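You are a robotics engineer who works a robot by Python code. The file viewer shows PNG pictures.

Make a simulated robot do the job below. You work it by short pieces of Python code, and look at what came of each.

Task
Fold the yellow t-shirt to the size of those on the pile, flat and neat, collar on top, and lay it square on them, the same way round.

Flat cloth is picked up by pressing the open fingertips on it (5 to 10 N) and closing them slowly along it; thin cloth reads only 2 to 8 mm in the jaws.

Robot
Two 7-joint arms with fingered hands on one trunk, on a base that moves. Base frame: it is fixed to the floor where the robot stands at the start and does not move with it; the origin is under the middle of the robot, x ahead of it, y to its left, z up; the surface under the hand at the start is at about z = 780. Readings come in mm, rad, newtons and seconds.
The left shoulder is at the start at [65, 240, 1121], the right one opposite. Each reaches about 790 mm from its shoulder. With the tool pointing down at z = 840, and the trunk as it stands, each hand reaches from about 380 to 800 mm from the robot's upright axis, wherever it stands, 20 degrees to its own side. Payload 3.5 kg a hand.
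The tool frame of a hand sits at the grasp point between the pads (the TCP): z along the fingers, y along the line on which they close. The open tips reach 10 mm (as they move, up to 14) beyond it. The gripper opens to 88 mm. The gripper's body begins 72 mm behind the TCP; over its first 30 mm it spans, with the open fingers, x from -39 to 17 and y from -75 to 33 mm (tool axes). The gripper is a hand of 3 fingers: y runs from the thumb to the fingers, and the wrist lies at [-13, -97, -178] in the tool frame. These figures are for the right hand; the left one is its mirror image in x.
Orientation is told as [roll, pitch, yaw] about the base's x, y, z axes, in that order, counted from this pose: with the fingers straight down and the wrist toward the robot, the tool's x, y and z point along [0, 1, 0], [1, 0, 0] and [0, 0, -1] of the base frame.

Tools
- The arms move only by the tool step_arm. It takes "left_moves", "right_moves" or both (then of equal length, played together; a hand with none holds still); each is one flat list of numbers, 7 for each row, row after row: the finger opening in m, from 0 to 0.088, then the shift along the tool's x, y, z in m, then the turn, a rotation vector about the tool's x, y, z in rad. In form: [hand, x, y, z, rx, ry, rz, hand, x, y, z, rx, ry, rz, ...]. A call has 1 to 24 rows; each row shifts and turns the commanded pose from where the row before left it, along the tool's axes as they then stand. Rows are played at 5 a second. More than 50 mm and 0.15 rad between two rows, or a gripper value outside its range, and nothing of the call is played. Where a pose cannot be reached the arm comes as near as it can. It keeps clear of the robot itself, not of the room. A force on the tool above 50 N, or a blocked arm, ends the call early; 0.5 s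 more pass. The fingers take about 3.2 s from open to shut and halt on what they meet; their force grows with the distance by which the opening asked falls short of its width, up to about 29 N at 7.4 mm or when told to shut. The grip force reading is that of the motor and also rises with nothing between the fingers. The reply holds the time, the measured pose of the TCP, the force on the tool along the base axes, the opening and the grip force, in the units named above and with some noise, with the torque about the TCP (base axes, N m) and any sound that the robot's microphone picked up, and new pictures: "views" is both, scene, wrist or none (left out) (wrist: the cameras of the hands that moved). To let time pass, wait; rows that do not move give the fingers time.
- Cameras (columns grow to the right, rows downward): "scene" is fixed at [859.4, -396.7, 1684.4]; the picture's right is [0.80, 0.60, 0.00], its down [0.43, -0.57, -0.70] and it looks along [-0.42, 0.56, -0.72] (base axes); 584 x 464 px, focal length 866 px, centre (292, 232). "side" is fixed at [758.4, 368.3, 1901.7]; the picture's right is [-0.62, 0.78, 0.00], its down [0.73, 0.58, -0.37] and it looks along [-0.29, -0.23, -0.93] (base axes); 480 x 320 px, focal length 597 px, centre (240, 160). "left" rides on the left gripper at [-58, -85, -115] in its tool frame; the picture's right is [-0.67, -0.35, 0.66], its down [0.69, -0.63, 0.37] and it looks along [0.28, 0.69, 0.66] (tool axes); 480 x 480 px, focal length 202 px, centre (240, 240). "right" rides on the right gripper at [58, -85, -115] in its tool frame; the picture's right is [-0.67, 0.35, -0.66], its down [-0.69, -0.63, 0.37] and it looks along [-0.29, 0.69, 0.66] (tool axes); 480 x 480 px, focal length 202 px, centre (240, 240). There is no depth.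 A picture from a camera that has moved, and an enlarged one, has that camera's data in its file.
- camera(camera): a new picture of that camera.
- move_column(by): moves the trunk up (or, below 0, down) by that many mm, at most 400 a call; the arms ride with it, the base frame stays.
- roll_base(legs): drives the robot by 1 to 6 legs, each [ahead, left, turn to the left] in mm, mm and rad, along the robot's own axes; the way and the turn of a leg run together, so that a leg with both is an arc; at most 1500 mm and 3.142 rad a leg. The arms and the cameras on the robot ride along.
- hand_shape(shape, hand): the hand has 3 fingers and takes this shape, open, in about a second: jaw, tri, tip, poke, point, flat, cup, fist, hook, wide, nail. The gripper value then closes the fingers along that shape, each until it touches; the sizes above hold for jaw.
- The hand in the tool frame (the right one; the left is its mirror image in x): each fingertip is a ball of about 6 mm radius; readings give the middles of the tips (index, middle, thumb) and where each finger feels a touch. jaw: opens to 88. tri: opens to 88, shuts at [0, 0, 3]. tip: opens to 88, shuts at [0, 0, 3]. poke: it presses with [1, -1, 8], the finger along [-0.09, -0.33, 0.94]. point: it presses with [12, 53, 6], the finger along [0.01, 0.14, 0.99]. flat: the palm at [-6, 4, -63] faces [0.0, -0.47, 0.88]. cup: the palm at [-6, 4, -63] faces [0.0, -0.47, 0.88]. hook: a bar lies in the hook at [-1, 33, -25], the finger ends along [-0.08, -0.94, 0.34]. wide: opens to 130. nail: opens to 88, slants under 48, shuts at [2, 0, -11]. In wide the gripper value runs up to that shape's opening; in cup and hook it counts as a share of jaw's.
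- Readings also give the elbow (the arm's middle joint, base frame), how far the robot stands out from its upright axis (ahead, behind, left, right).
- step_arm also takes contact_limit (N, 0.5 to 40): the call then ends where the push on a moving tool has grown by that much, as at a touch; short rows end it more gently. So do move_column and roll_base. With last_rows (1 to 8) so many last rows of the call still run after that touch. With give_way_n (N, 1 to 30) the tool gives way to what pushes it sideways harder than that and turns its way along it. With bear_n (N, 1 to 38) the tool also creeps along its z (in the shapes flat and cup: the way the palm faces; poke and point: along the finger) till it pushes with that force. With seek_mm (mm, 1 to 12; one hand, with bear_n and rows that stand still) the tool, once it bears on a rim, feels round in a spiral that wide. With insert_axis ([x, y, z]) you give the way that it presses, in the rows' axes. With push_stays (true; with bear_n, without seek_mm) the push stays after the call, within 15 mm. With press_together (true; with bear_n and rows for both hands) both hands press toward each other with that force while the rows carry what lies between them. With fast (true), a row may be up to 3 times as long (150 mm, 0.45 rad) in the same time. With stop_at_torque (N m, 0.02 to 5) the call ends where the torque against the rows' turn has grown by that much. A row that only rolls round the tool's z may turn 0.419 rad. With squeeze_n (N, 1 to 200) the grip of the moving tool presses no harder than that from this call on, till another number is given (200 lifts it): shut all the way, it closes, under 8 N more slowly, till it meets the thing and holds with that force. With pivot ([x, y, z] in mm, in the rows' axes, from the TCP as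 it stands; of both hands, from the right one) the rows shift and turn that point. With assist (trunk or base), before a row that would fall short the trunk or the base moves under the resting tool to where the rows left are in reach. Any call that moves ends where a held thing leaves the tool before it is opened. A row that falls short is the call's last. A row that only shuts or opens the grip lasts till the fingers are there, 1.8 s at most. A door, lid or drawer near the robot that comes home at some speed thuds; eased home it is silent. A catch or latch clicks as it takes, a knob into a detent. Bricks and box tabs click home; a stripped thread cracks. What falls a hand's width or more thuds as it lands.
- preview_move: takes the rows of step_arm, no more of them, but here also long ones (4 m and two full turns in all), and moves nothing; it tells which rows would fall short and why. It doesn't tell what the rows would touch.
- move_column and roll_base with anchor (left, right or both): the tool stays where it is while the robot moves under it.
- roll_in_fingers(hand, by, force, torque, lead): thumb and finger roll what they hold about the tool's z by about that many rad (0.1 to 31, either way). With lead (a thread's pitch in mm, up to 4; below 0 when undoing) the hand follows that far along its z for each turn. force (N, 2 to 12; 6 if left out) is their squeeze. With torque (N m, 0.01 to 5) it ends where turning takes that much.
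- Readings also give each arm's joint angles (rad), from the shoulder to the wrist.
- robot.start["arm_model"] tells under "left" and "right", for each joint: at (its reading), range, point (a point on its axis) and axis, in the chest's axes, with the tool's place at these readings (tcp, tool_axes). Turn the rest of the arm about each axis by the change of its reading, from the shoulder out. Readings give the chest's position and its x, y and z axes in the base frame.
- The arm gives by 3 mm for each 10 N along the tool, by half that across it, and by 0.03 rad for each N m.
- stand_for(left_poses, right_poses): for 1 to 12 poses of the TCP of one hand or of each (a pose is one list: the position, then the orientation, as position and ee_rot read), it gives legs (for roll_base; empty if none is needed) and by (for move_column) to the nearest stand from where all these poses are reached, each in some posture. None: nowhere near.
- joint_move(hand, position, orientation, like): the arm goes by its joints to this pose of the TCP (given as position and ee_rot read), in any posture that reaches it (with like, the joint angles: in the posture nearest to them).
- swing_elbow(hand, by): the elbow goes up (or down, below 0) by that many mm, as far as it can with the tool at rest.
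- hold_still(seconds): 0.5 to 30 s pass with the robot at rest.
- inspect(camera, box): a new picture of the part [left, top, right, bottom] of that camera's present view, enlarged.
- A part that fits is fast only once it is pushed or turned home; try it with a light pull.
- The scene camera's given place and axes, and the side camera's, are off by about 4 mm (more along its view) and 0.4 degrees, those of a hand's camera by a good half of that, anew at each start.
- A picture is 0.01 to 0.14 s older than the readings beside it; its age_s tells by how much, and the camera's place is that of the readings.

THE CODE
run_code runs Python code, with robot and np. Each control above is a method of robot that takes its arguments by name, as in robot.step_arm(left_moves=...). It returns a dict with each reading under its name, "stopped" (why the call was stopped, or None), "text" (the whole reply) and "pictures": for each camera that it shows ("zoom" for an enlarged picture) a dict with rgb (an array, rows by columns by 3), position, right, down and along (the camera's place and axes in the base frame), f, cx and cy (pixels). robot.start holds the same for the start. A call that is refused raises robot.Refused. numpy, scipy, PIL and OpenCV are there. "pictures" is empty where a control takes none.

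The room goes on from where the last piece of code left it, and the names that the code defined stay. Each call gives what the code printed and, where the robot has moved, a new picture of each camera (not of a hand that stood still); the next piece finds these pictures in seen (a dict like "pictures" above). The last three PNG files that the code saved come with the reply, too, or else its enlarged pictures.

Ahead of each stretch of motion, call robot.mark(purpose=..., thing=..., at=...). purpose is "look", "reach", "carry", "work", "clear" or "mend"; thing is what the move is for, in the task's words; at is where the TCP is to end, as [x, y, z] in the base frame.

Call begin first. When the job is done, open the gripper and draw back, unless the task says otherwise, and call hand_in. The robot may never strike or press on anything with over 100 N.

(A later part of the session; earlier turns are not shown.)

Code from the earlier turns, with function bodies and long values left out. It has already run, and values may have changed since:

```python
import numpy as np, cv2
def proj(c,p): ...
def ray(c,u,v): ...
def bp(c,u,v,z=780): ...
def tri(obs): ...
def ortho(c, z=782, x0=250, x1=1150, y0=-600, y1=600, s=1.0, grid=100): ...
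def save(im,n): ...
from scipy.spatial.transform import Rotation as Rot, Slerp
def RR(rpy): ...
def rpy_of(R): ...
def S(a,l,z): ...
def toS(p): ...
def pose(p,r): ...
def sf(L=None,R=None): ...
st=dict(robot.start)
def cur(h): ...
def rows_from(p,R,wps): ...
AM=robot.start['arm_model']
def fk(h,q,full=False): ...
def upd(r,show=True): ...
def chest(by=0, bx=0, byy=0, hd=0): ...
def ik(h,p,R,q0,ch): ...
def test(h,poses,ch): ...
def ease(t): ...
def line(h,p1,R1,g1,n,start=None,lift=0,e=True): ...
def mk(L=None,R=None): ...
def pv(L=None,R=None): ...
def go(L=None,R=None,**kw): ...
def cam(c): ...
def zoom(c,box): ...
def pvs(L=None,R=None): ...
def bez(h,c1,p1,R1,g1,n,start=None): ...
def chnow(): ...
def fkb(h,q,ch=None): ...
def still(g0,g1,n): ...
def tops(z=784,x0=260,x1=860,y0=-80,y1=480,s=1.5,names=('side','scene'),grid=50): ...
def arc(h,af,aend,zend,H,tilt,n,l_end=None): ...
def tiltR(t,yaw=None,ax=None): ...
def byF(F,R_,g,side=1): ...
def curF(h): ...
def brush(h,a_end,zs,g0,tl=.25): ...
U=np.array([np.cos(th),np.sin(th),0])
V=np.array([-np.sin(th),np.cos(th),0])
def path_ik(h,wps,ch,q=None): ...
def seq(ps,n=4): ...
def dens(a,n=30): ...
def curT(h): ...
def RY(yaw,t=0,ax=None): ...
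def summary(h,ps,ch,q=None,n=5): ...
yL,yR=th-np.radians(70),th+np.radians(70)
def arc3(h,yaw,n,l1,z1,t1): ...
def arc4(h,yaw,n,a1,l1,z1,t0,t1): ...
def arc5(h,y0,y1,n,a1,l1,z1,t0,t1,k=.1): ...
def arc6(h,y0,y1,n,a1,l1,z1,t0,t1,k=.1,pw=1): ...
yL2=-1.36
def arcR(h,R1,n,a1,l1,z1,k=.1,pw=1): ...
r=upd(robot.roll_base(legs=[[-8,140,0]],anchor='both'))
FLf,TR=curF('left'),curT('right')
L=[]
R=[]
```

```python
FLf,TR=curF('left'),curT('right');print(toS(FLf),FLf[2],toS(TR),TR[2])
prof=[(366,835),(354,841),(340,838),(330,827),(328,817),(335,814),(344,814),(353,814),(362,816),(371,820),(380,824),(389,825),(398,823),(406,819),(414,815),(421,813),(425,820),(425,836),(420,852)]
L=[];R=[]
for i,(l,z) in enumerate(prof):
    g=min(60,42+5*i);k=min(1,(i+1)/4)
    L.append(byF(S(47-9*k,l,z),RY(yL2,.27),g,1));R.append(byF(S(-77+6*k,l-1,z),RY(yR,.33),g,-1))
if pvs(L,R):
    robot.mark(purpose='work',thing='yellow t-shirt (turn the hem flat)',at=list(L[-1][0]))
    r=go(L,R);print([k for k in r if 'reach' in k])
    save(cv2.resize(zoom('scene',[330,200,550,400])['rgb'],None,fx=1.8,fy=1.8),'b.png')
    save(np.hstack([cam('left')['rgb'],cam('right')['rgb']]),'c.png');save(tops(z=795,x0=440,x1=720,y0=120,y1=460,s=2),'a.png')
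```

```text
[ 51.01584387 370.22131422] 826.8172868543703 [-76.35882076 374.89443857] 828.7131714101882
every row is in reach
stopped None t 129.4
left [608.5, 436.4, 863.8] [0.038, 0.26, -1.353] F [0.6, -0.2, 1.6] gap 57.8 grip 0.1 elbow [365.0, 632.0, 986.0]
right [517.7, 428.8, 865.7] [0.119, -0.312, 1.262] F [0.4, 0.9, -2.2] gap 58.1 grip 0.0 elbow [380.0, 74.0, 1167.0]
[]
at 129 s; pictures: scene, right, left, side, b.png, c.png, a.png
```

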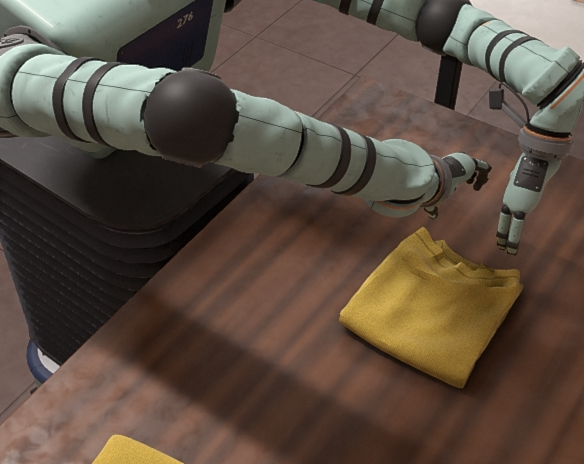

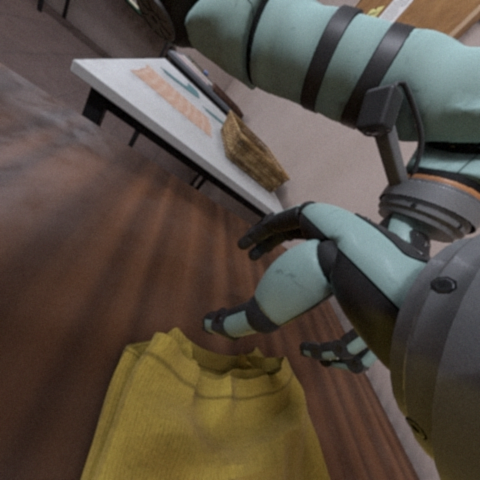

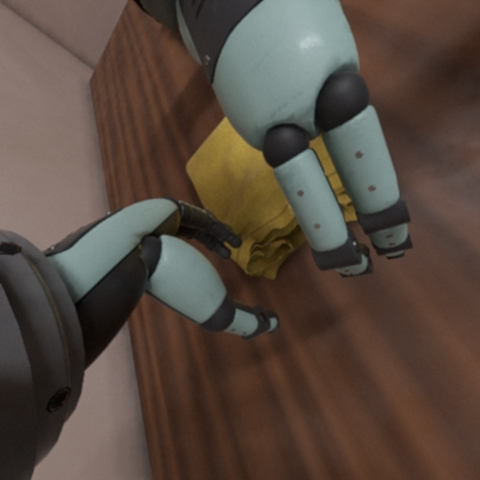

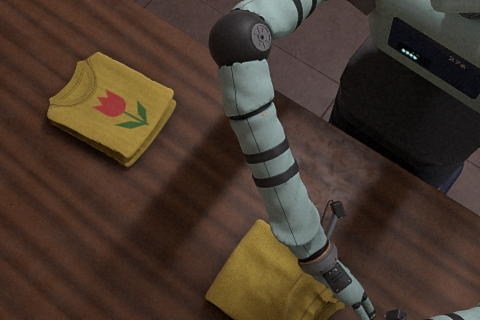

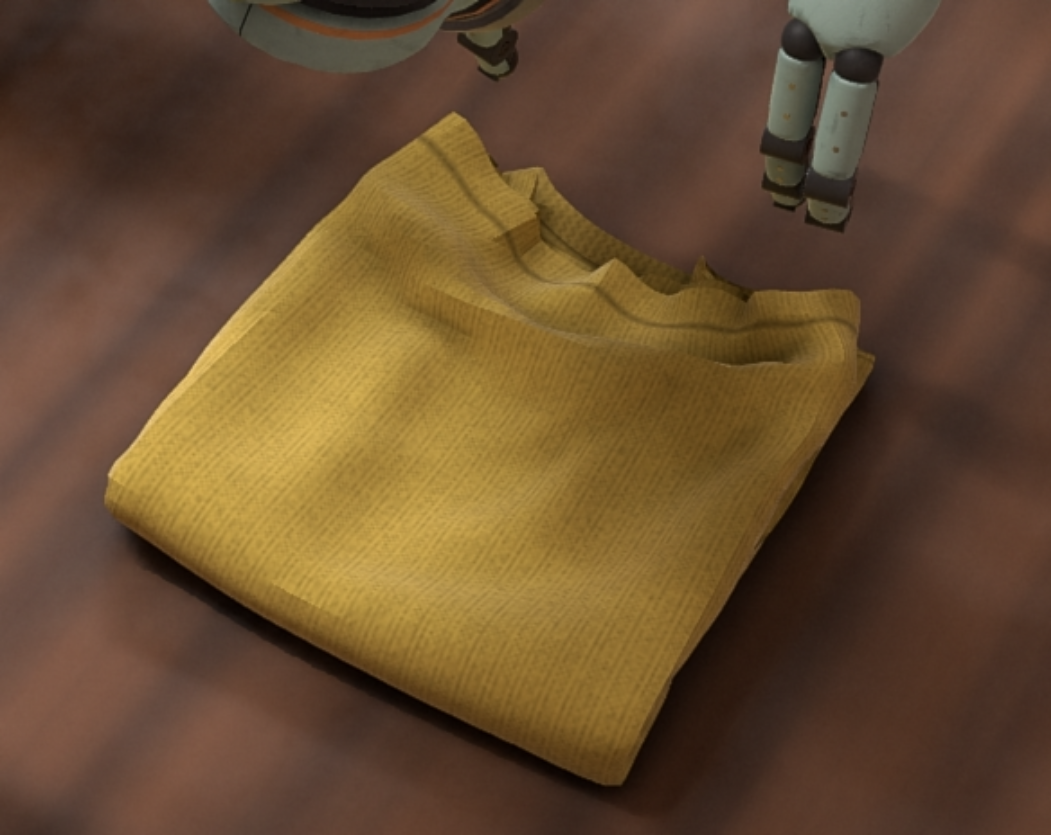

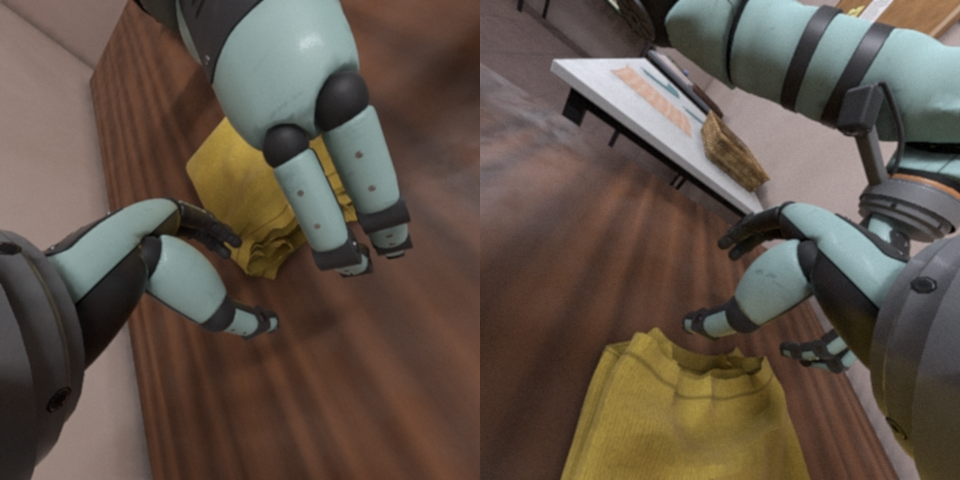

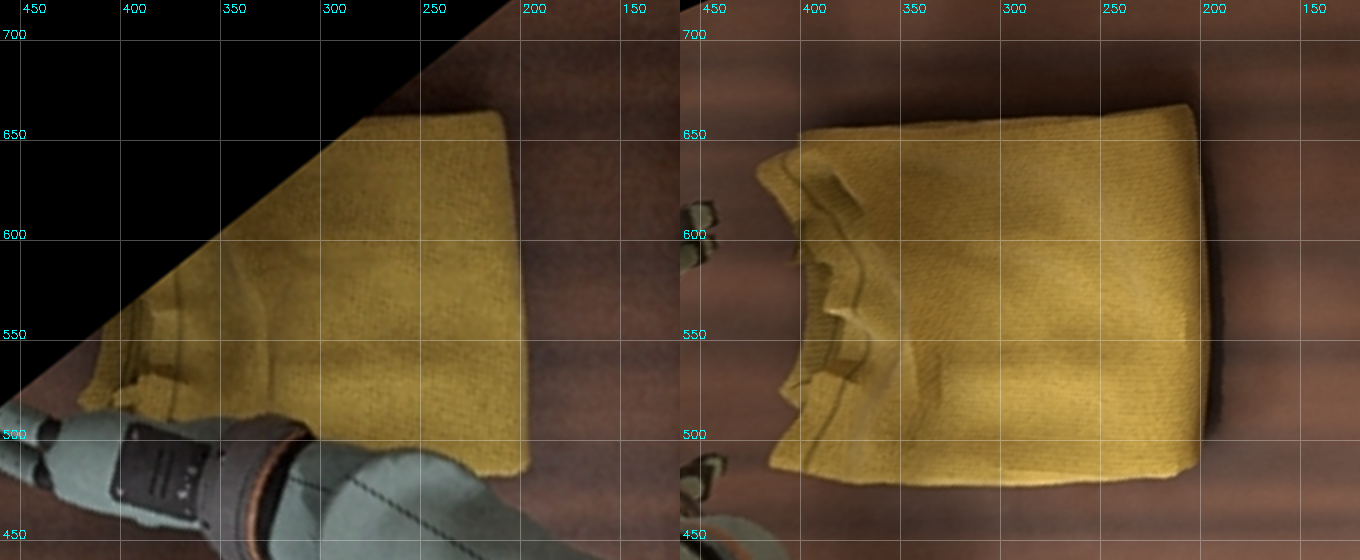

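```python
zl=zoom('left',[180,160,330,310]);zr=zoom('right',[90,290,330,480]);save(np.hstack([cv2.resize(zl['rgb'],(800,800)),cv2.resize(zr['rgb'],(800,800))]),'a.png')
zc=zoom('scene',[330,280,500,400]);zs=zoom('side',[190,205,330,320]);save(cv2.resize(zc['rgb'],None,fx=2,fy=2),'b.png');save(cv2.resize(zs['rgb'],None,fx=2.2,fy=2.2),'c.png')
```

```text
at 129 s; pictures: a.png, b.png, c.png
```

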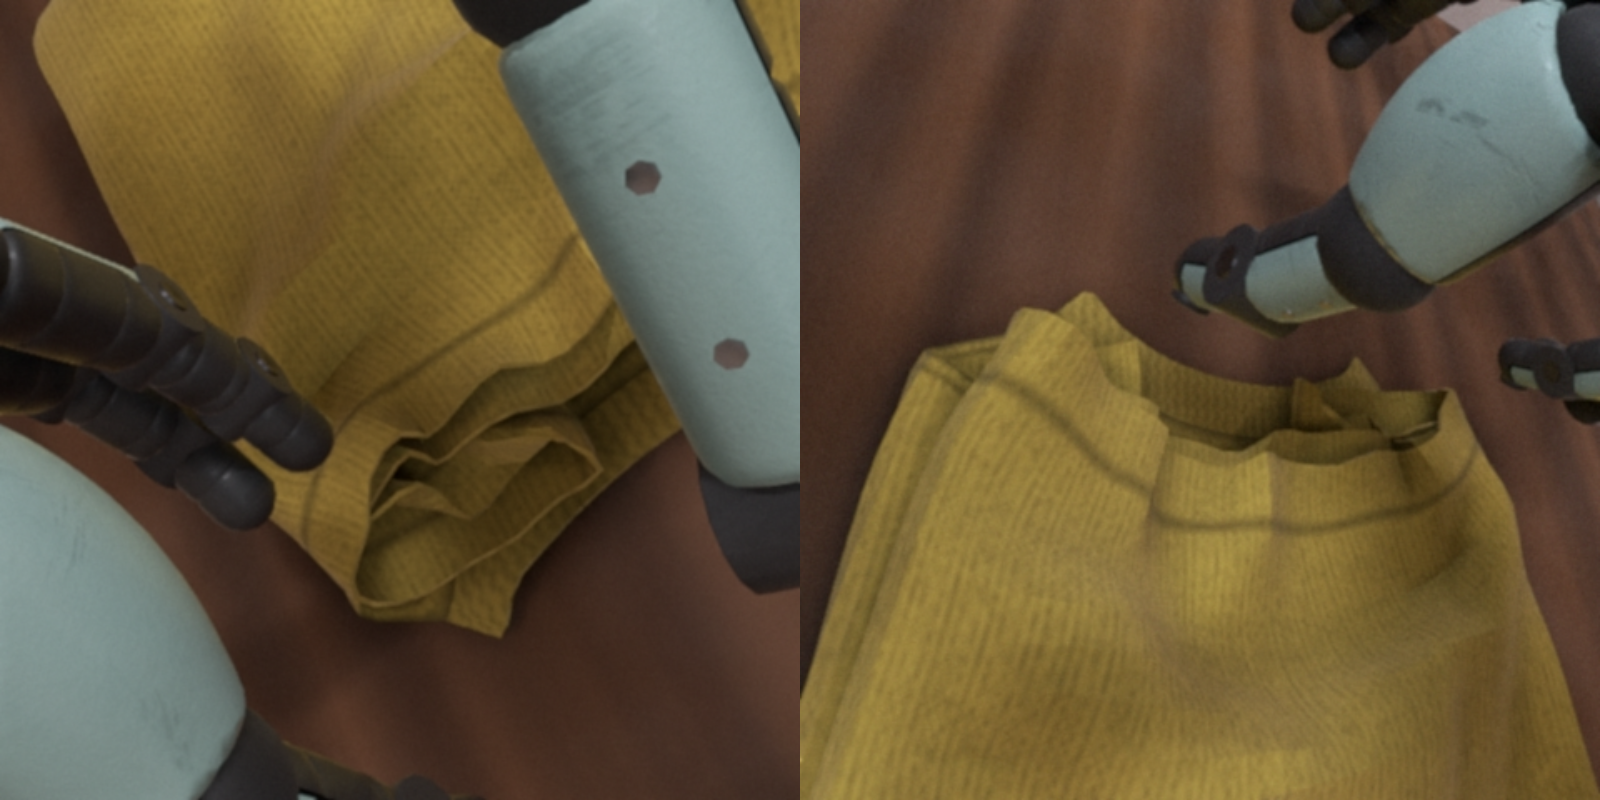

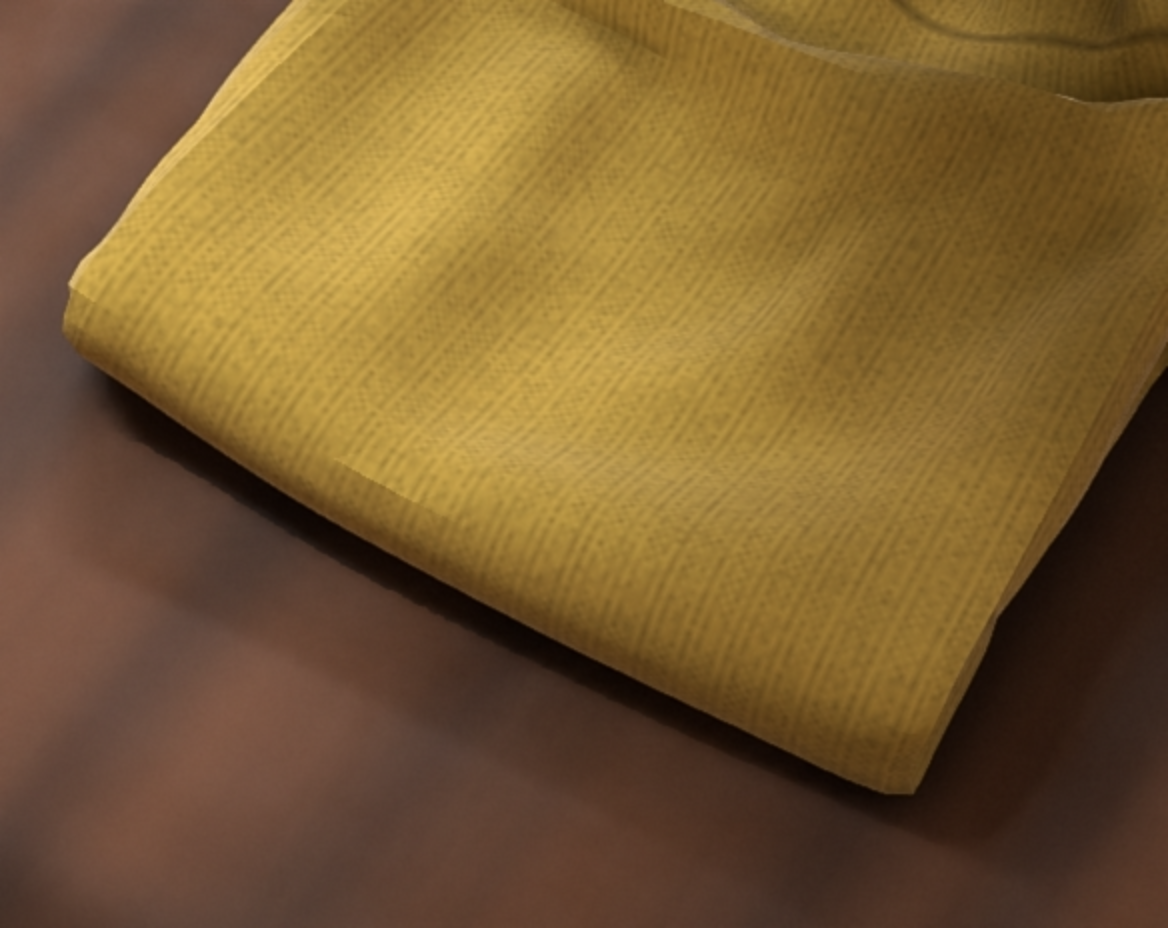

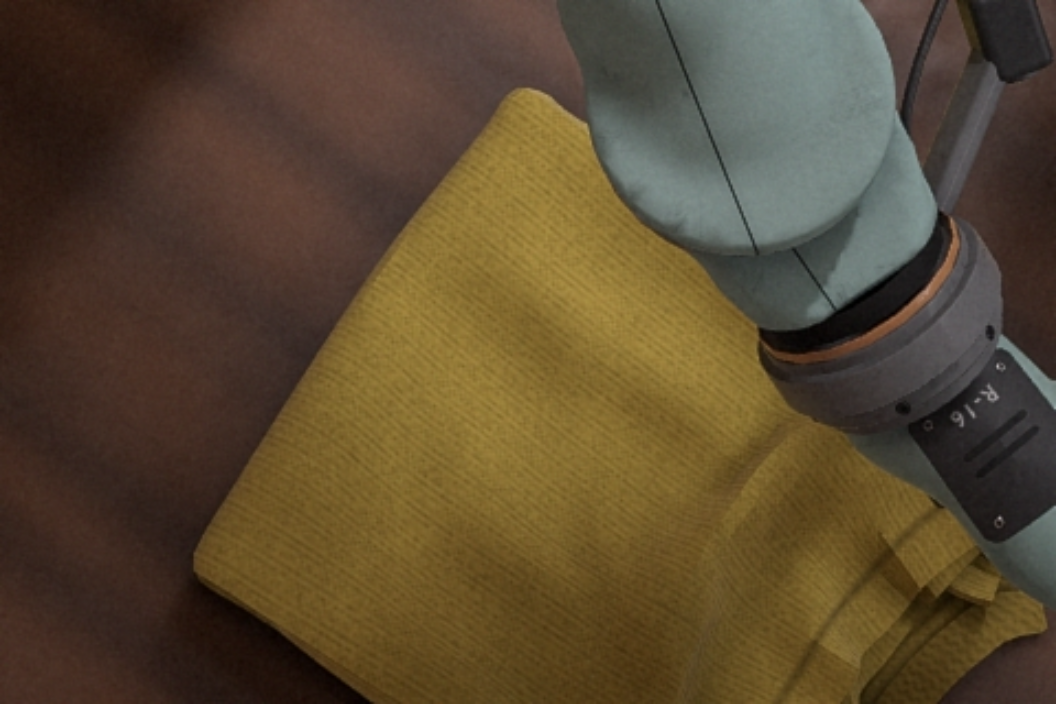

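```python
RL,RRr=RY(yL2,0),RY(yR,.04)
L=bez('left',S(42,404,862),S(42,404,812),RL,18,9);R=bez('right',S(-76,404,862),S(-76,404,812),RRr,18,9)
L+=[(S(42,404,z),RL,18) for z in(804,799)];R+=[(S(-76,404,z),RRr,18) for z in(804,799)]
if pvs(L,R):
    robot.mark(purpose='work',thing='yellow t-shirt (pat the hem flat)',at=list(S(42,404,794)))
    r=go(L,R);print([k for k in r if 'reach' in k])
    pl,Rl=cur('left');pr,Rr=cur('right')
    go([(pl+U*3*t,Rl,18) for t in (0,0,0,.3,.7,1,1)],[(pr-U*3*t,Rr,18) for t in (0,0,0,.3,.7,1,1)],bear_n=7)
    save(cv2.resize(zoom('scene',[330,200,550,400])['rgb'],None,fx=1.8,fy=1.8),'b.png')
```

```text
every row is in reach
stopped None t 132.1
left [620.5, 387.9, 799.5] [0.002, 0.002, -1.367] F [-0.2, -0.1, 1.8] gap 14.6 grip 5.0 elbow [353.0, 608.0, 934.0]
right [502.8, 381.2, 799.3] [0.012, -0.038, 1.281] F [1.3, 0.8, 0.4] gap 15.6 grip 5.3 elbow [369.0, 115.0, 1185.0]
[]
stopped None t 134.0
left [622.7, 387.6, 795.9] [0.002, 0.0, -1.368] F [-0.9, -0.5, 6.9] gap 9.9 grip 0.9 elbow [354.0, 604.0, 934.0]
right [499.7, 380.7, 795.1] [0.009, -0.038, 1.281] F [2.0, 0.6, 5.7] gap 8.8 grip 1.3 elbow [371.0, 114.0, 1181.0]
at 134 s; pictures: scene, right, left, side, b.png
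```

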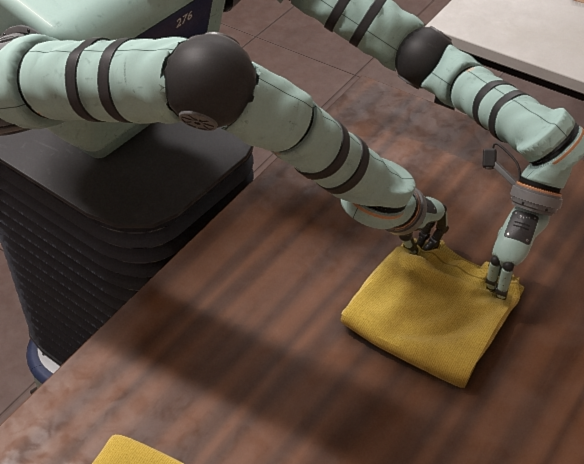

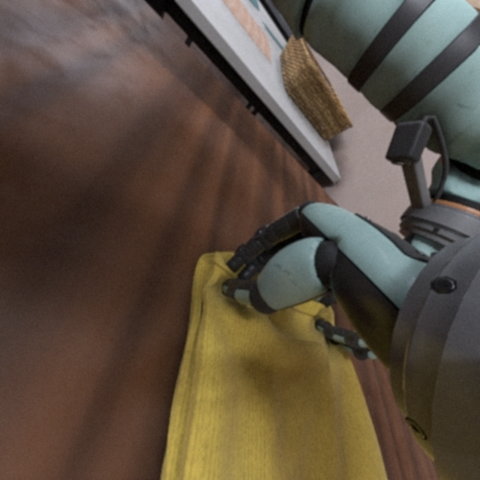

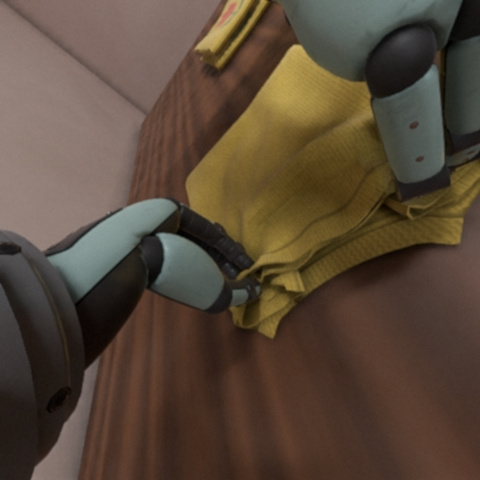

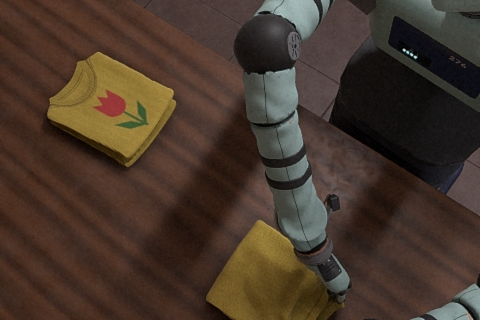

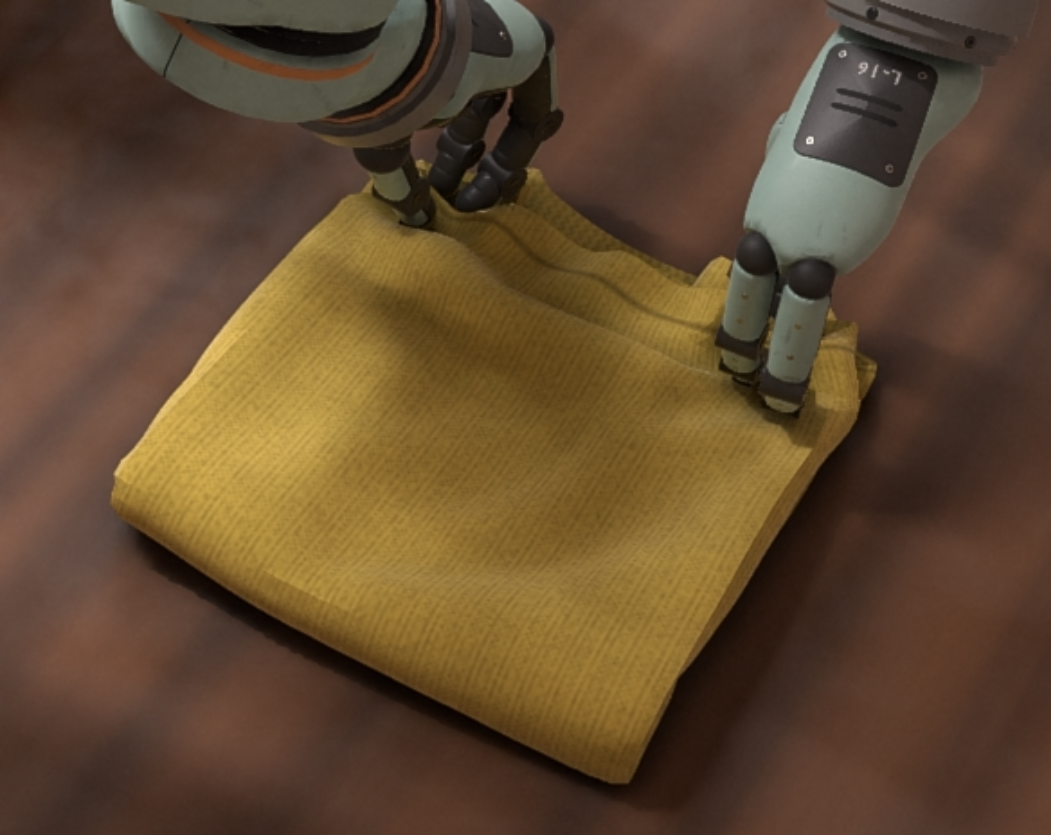

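```python
print(st['left_fingertips'],st['right_fingertips'])
pl,Rl=cur('left');pr,Rr=cur('right')
prof=[(2,0,22),(4,0,26),(6,1,30),(7,5,32),(7,16,34),(5,34,38),(-2,54,42),(-14,68,46)]
robot.mark(purpose='clear',thing='yellow t-shirt (hem)',at=list(pl+[0,-14,68]))
go([(pl+V*d+[0,0,z],Rl,g) for d,z,g in prof],[(pr+V*d+[0,0,z],Rr,g) for d,z,g in prof])
save(cv2.resize(zoom('scene',[330,200,550,400])['rgb'],None,fx=1.8,fy=1.8),'b.png')
zl=zoom('left',[180,130,400,350]);zr=zoom('right',[110,220,370,480]);save(np.hstack([cv2.resize(zl['rgb'],(800,800)),cv2.resize(zr['rgb'],(800,800))]),'a.png')
save(np.hstack([ortho(cam(c),z=800,x0=450,x1=700,y0=170,y1=450,s=2,grid=50) for c in ('side','scene','right')]),'c.png')
```

```text
[[-4.9, 8.2, 2.9], [9.2, 9.0, 2.5], [-0.6, -11.1, 2.3]] [[5.2, 8.7, 3.1], [-8.8, 10.1, 3.1], [-1.8, -8.0, 0.4]]
stopped None t 136.8
left [624.1, 374.6, 862.4] [0.0, 0.002, -1.367] F [1.7, -0.5, 2.2] gap 44.9 grip 0.0 elbow [369.0, 603.0, 967.0]
right [500.7, 367.0, 861.5] [0.012, -0.038, 1.281] F [-0.4, 0.0, -1.0] gap 44.5 grip 0.0 elbow [343.0, 108.0, 1239.0]
at 137 s; pictures: scene, right, left, side, b.png, a.png, c.png
```

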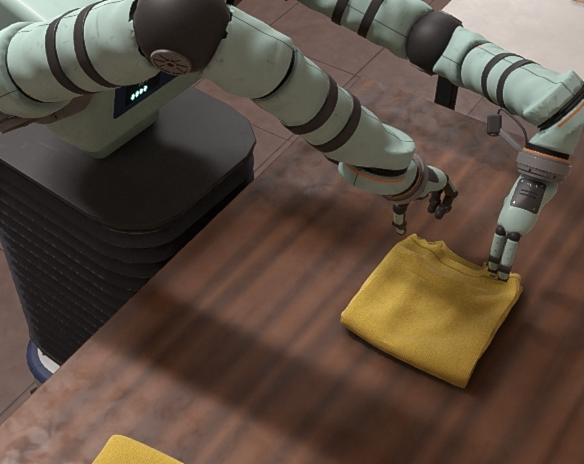

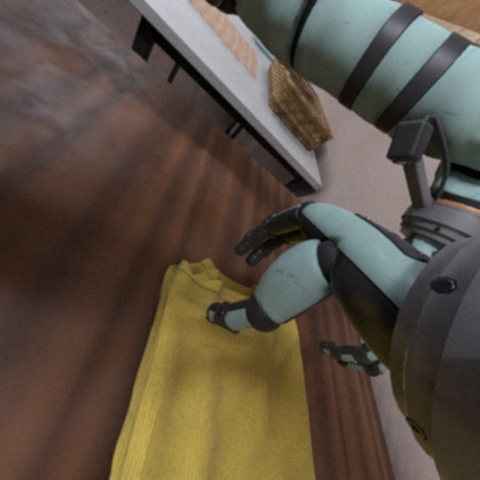

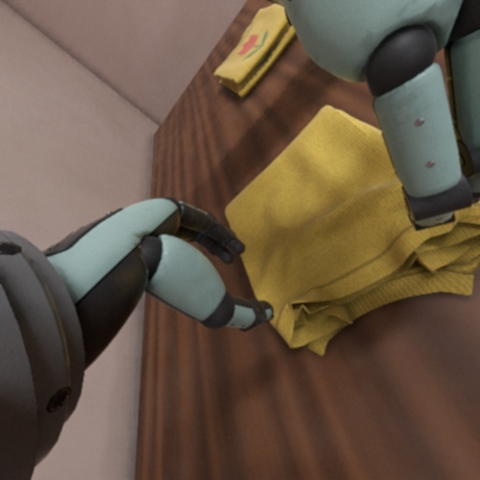

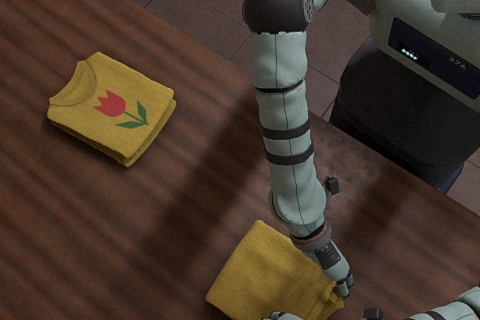

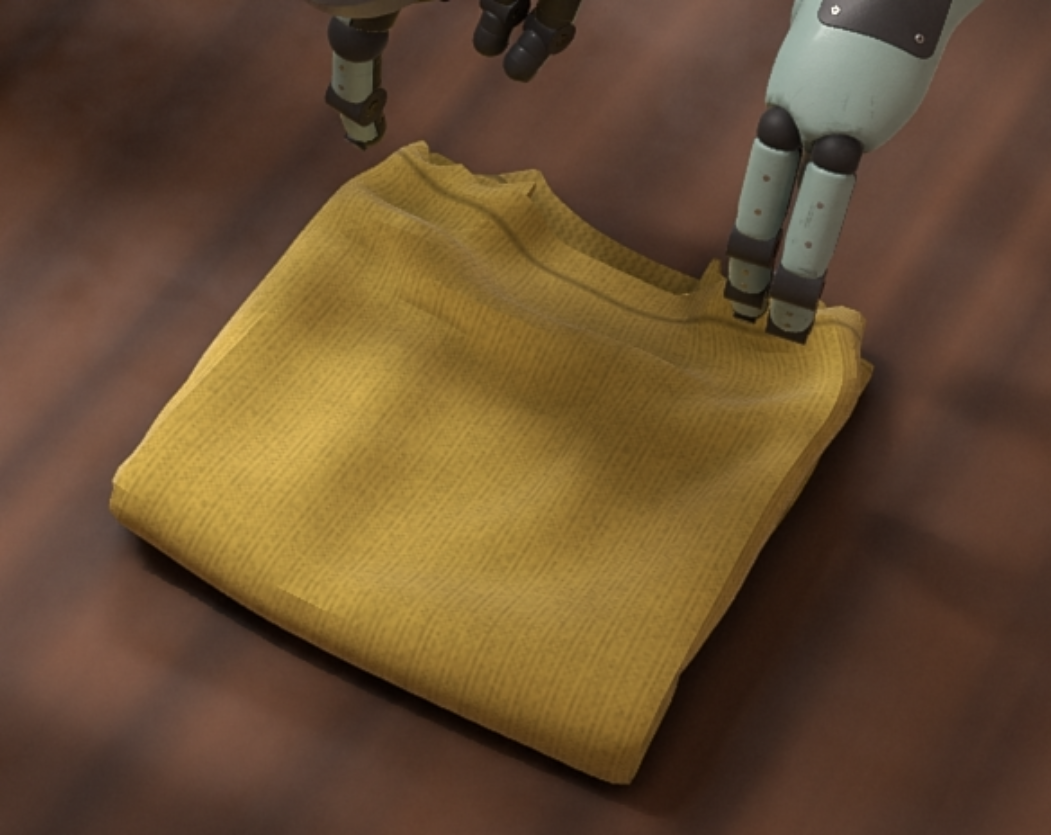

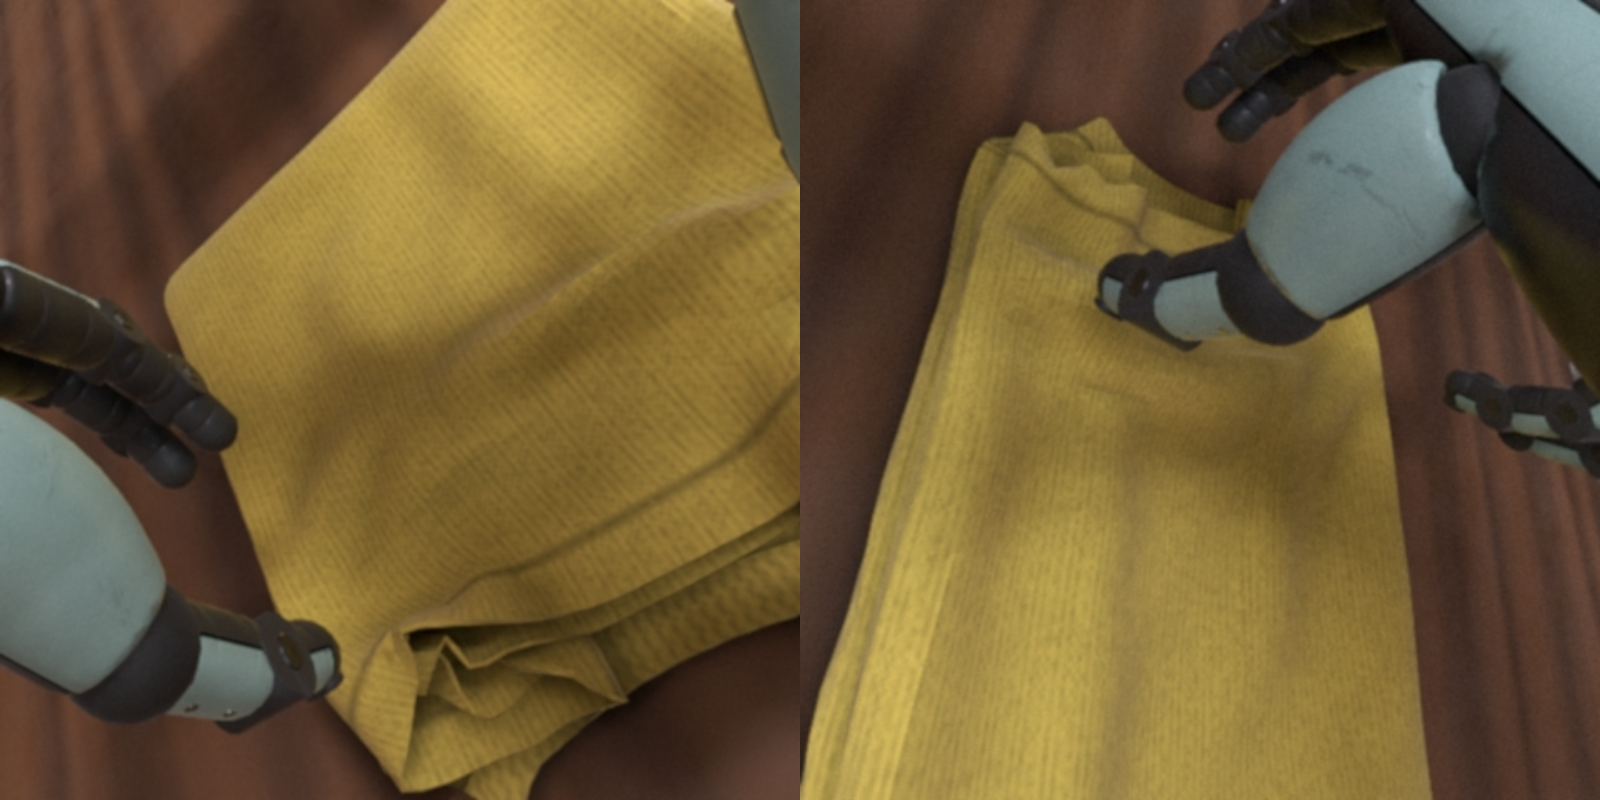

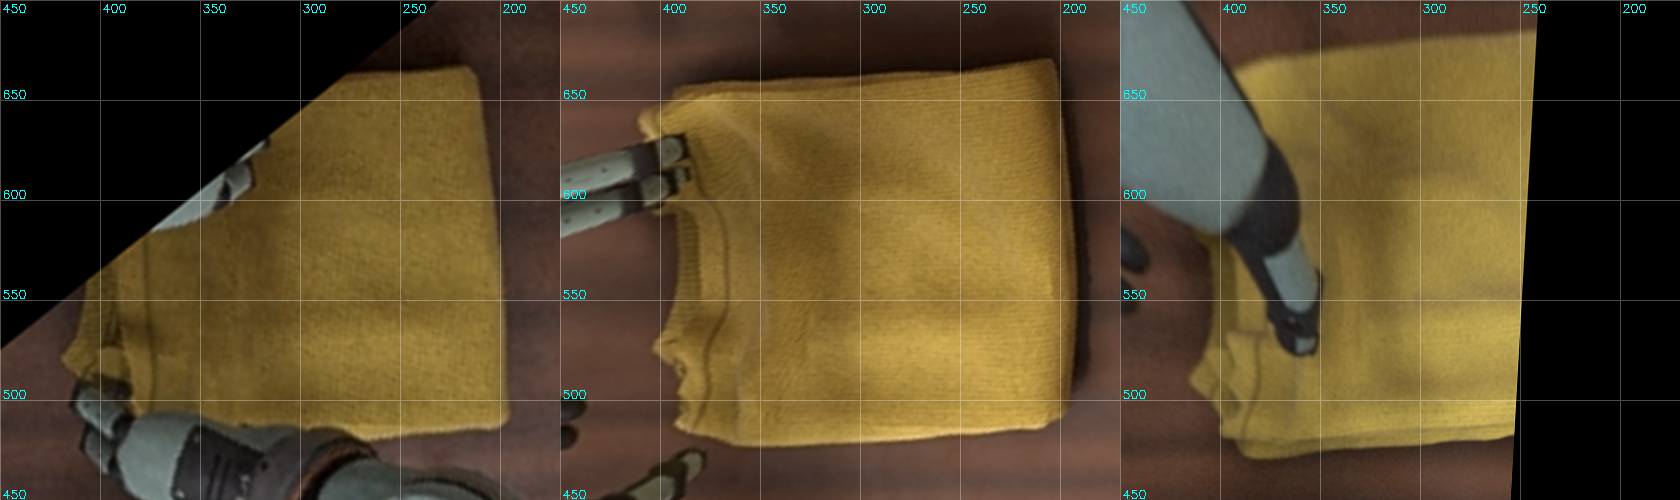

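```python
thp=np.radians(9);Up=np.array([np.cos(thp),np.sin(thp),0]);Vp=np.array([-np.sin(thp),np.cos(thp),0]);Op=np.array([471,-83,0])
def PP(c,d,z): return Op+c*Up-d*Vp+[0,0,z]
tf=np.radians(4.6);Uf=np.array([np.cos(tf),np.sin(tf),0]);Vf=np.array([-np.sin(tf),np.cos(tf),0]);Of=np.array([575,202,0])
def FF(c,d,z): return Of+c*Uf+d*Vf+[0,0,z]
aL,aR=-np.radians(80),np.radians(76)
def RF(h,t): return RY(tf+(aL if h=='left' else aR),t,Uf)
def RP(h,t): return RY(thp+(aL if h=='left' else aR),t,Up)
bnow=np.array([-15,295.5,0])
def rel(p,b): return np.asarray(p)-np.asarray(b)+bnow
for b2 in (-100,-140,-180):
    W={}
    for h,c in(('left',56),('right',-56)):
        b1=[-10,190,0];bb=[-10,b2,0]
        W[h]=[(rel(FF(c,14,850),b1),RF(h,.12),42),(rel(FF(c,14,793),b1),RF(h,.12),42),(rel(FF(c,26,793),b1),RF(h,.05),42),(rel(FF(c,26,900),b1),RF(h,0),42),(rel(FF(c,10,1040),b1),RF(h,0),42),
              (rel(PP(c,235,1040),bb),RP(h,0),42),(rel(PP(c,212,992),bb),RP(h,-.05),42),(rel(PP(c,120,930),bb),RP(h,-.3 if h=='left' else -.15),42),(rel(PP(c,33,835),bb),RP(h,-.6 if h=='left' else -.3),42)]
    print(b2,end=' ');pvs(W['left'],W['right'])
    for h in W:
        e,q=summary(h,[cur(h)]+[w[:2] for w in W[h]],chnow(),n=4);print(h,max(e),q[1],q[4],q[5],q[-1])
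```

```text
-100 right hand would fall short: row 6, 7, 8, 9 (row 6: joint 3, 5 at its end (1 is at the shoulder); short by 111.0 mm and 0.017 rad; another posture of the arm reaches the last pose; with assist the robot looks for a place from which the rows are in reach)
left 0 [ 1.36  0.39 -0.65  0.99  1.68 -1.57 -0.23] [ 1.76  0.51 -0.57  0.93  2.09 -1.91  0.05] [ 2.05  0.02 -0.7   0.57  1.83 -1.58  0.18] [ 0.84  0.5  -0.44  1.69  1.73 -1.05 -0.31]
right 41 [ 2.15  0.59 -2.3   1.58 -2.49 -0.35 -1.76] [ 2.78  0.58 -2.55  1.5  -2.5  -0.91 -1.04] [ 2.75  1.28 -2.55  1.62 -2.84 -1.39 -0.98] [ 2.63  0.43 -2.52  2.   -2.83 -0.19 -1.31]
-140 right hand would fall short: row 6, 7, 8, 9 (row 6: joint 3, 5 at its end (1 is at the shoulder); short by 75.0 mm and 0.035 rad; another posture of the arm reaches the last pose; with assist the robot looks for a place from which the rows are in reach)
left 0 [ 1.36  0.39 -0.65  0.99  1.68 -1.57 -0.23] [ 1.76  0.51 -0.57  0.93  2.09 -1.91  0.05] [ 1.93  0.16 -0.71  0.86  1.85 -1.66  0.31] [ 0.77  0.53 -0.33  1.71  1.82 -1.16 -0.35]
right 33 [ 2.15  0.59 -2.3   1.58 -2.49 -0.35 -1.76] [ 2.78  0.58 -2.55  1.5  -2.5  -0.91 -1.04] [ 2.78  1.19 -2.55  1.7  -2.84 -1.25 -1.  ] [ 2.64  0.33 -2.48  1.92 -2.81 -0.23 -1.21]
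-180 right hand would fall short: row 6, 7, 8 (row 6: joint 3, 5 at its end (1 is at the shoulder); short by 40.0 mm and 0.017 rad; another posture of the arm reaches the last pose; with assist the robot looks for a place from which the rows are in reach)
left 0 [ 1.36  0.39 -0.65  0.99  1.68 -1.57 -0.23] [ 1.76  0.51 -0.57  0.93  2.09 -1.91  0.05] [ 1.85  0.28 -0.7   1.05  1.89 -1.72  0.37] [ 0.72  0.56 -0.23  1.71  1.91 -1.26 -0.39]
right 22 [ 2.15  0.59 -2.3   1.58 -2.49 -0.35 -1.76] [ 2.78  0.58 -2.55  1.5  -2.5  -0.91 -1.04] [ 2.82  1.11 -2.55  1.78 -2.84 -1.09 -1.01] [ 2.65  0.22 -2.44  1.81 -2.79 -0.28 -1.1 ]
at 137 s; pictures: scene, side
```

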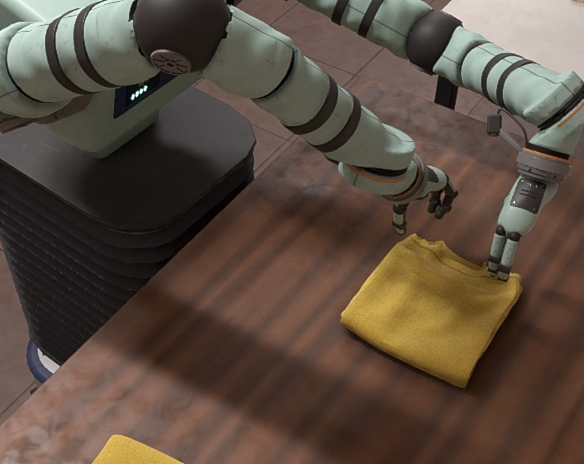

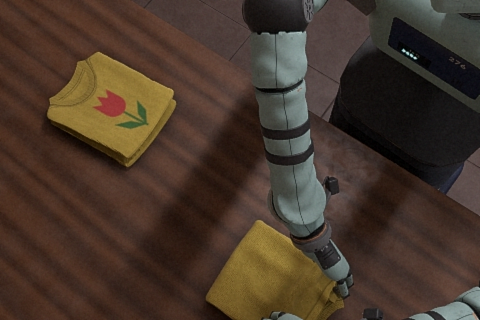

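```python
def stand(b,by): 
    return (chnow()[0]+[-by*.43,0,by*1.09]+np.asarray(b)-bnow,Rot.from_euler('y',np.radians(-by*.088)).as_matrix()@chnow()[1])
def margin(h,q):
    rg=np.array(AM[h]['range']);return np.minimum(q-rg[:,0],rg[:,1]-q).min()
qs={}
for h,c in(('left',56),('right',-56)):
    e,q=summary(h,[cur(h),(FF(c,14,850),RF(h,.12)),(FF(c,14,793),RF(h,.12)),(FF(c,26,900),RF(h,0))],stand([-10,190,0],0),n=3);qs[h]=q[-1]
for bx,b2,by in[(-70,-120,80),(-110,-120,80),(-110,-160,80),(-110,-120,130),(-70,-140,130),(-140,-140,60)]:
    print(bx,b2,by)
    for h,c in(('left',56),('right',-56)):
        ps=[(FF(c,26,900+by)+[bx+10,b2-190,0],RF(h,0)),(PP(c,235,1040),RP(h,.1)),(PP(c,212,992),RP(h,.05)),(PP(c,120,930),RP(h,-.3 if h=='left' else -.1)),(PP(c,33,835),RP(h,-.6 if h=='left' else -.3))]
        o=path_ik(h,seq(ps,3),stand([bx,b2,0],by),qs[h])
        print('  ',h,max(x[0] for x in o),'margin',round(min(margin(h,x[1]) for x in o),2),o[2][1],o[-1][1])
```

```text
-70 -120 80
   left 38 margin 0.02 [ 1.96 -0.07 -1.48  0.2   2.51 -1.28 -0.29] [ 1.28  0.15 -0.13  0.05  2.15 -1.4  -1.35]
   right 0 margin 0.02 [ 2.32  1.06 -2.55  1.5  -2.68 -1.11 -1.39] [ 2.16  0.23 -2.55  1.47 -2.8  -0.37 -1.32]
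-110 -120 80
   left 62 margin 0.02 [ 1.94 -0.05 -1.49  0.2   2.5  -1.22 -0.34] [ 1.22  0.33 -0.99  0.44  2.84 -1.1  -1.33]
   right 0 margin 0.02 [ 2.23  0.94 -2.55  1.27 -2.55 -1.25 -1.37] [ 2.08  0.22 -2.55  1.26 -2.84 -0.53 -1.22]
-110 -160 80
   left 48 margin 0.02 [ 1.92  0.01 -1.47  0.2   2.52 -1.28 -0.37] [ 1.3   0.23 -0.81  0.05  2.84 -1.4  -1.36]
   right 0 margin 0.02 [ 2.25  0.86 -2.55  1.3  -2.52 -1.18 -1.38] [ 2.07  0.11 -2.55  1.15 -2.84 -0.58 -1.11]
-110 -120 130
   left 76 margin 0.02 [ 1.78 -0.08 -1.54  0.2   2.49 -1.09 -0.43] [ 1.14  0.18 -0.92  0.19  2.84 -1.14 -1.48]
   right 1 margin 0.02 [ 1.99  0.81 -2.55  1.13 -2.45 -1.25 -1.48] [ 1.8   0.13 -2.55  0.99 -2.84 -0.6  -1.24]
-70 -140 130
   left 43 margin 0.02 [ 1.78 -0.08 -1.54  0.2   2.52 -1.18 -0.4 ] [ 1.1   0.2  -0.87  0.19  2.84 -1.24 -1.47]
   right 0 margin 0.02 [ 2.1   0.89 -2.55  1.4  -2.54 -1.05 -1.55] [ 1.89  0.09 -2.55  1.2  -2.84 -0.43 -1.25]
-140 -140 60
   left 70 margin 0.02 [ 1.98  0.01 -1.46  0.2   2.5  -1.25 -0.36] [ 1.34  0.28 -0.89  0.19  2.84 -1.28 -1.3 ]
   right 0 margin 0.02 [ 2.25  0.86 -2.54  1.13 -2.48 -1.35 -1.28] [ 2.11  0.18 -2.55  1.11 -2.84 -0.67 -1.1 ]
at 137 s; pictures: none, as the robot has not moved
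```

```python
for ar,bx,b2 in[(60,-40,-170),(60,-70,-170),(60,-70,-200),(60,-100,-200),(50,-40,-150),(50,-60,-170),(50,-80,-190)]:
    aR=np.radians(ar);W={}
    for h,c in(('left',56),('right',-56)):
        b1=[-10,190,0];bb=[bx,b2,0];rt=h=='right'
        W[h]=[(rel(FF(c,14,850),b1),RF(h,.12),42),(rel(FF(c,14,793),b1),RF(h,.12),42),(rel(FF(c,26,793),b1),RF(h,.05),42),(rel(FF(c,26,900),b1),RF(h,.05),42),(rel(FF(c,-30,1035),b1),RF(h,.1),42),
              (rel(PP(c,232,1035),bb),RP(h,.1),42),(rel(PP(c,212,992),bb),RP(h,.05),42),(rel(PP(c,165,962),bb),RP(h,0 if rt else -.1),42),(rel(PP(c,120,930),bb),RP(h,-.05 if rt else -.3),42),(rel(PP(c,70,885),bb),RP(h,-.12 if rt else -.45),42),(rel(PP(c,33,835),bb),RP(h,-.2 if rt else -.55),42),(rel(PP(c,20,835),bb),RP(h,.1),42)]
    print(ar,bx,b2,end=' ');pvs(W['left'],W['right'])
```

```text
60 -40 -170 right hand would fall short: row 6, 7, 8, 9 (row 6: joint 3, 5 at its end (1 is at the shoulder); short by 62.0 mm and 0.017 rad; another posture of the arm reaches the last pose; with assist the robot looks for a place from which the rows are in reach)
60 -70 -170 left hand would fall short: row 6 (row 6: the arm is stretched; short by 36.0 mm and 0.017 rad; another posture of the arm reaches the last pose; with assist the robot looks for a place from which the rows are in reach) | right hand would fall short: row 6, 7, 8 (row 6: joint 3, 5 at its end (1 is at the shoulder); short by 34.0 mm and 0.017 rad; another posture of the arm reaches the last pose; with assist the robot looks for a place from which the rows are in reach)
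60 -70 -200 right hand would fall short: row 7 (row 7: joint 3, 5 at its end (1 is at the shoulder); short by 47.0 mm and 0.052 rad; another posture of the arm reaches the last pose; with assist the robot looks for a place from which the rows are in reach)
60 -100 -200 left hand would fall short: row 6 (row 6: the arm is stretched; short by 48.0 mm and 0.035 rad; another posture of the arm reaches the last pose; with assist the robot looks for a place from which the rows are in reach)
50 -40 -150 left hand would fall short: row 6 (row 6: the arm would meet the robot's body; short by 3.0 mm and 0.0 rad; another posture of the arm reaches the last pose; with assist the robot looks for a place from which the rows are in reach) | right hand would fall short: row 6, 7, 8, 9, 10 (row 6: joint 3, 5 at its end (1 is at the shoulder); short by 125.0 mm and 0.052 rad; another posture of the arm reaches the last pose; with assist the robot looks for a place from which the rows are in reach)
50 -60 -170 left hand would fall short: row 6 (row 6: the arm would meet the robot's body; short by 17.0 mm and 0.017 rad; another posture of the arm reaches the last pose; with assist the robot looks for a place from which the rows are in reach) | right hand would fall short: row 6, 7, 8, 9 (row 6: joint 3, 5 at its end (1 is at the shoulder); short by 99.0 mm and 0.052 rad; another posture of the arm reaches the last pose; with assist the robot looks for a place from which the rows are in reach)
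50 -80 -190 left hand would fall short: row 6 (row 6: the arm is stretched; short by 31.0 mm and 0.017 rad; another posture of the arm reaches the last pose; with assist the robot looks for a place from which the rows are in reach) | right hand would fall short: row 6, 7, 8, 11 (row 6: joint 3, 5 at its end (1 is at the shoulder); short by 72.0 mm and 0.035 rad; another posture of the arm reaches the last pose; with assist the robot looks for a place from which the rows are in reach)
at 137 s; pictures: scene, side
```

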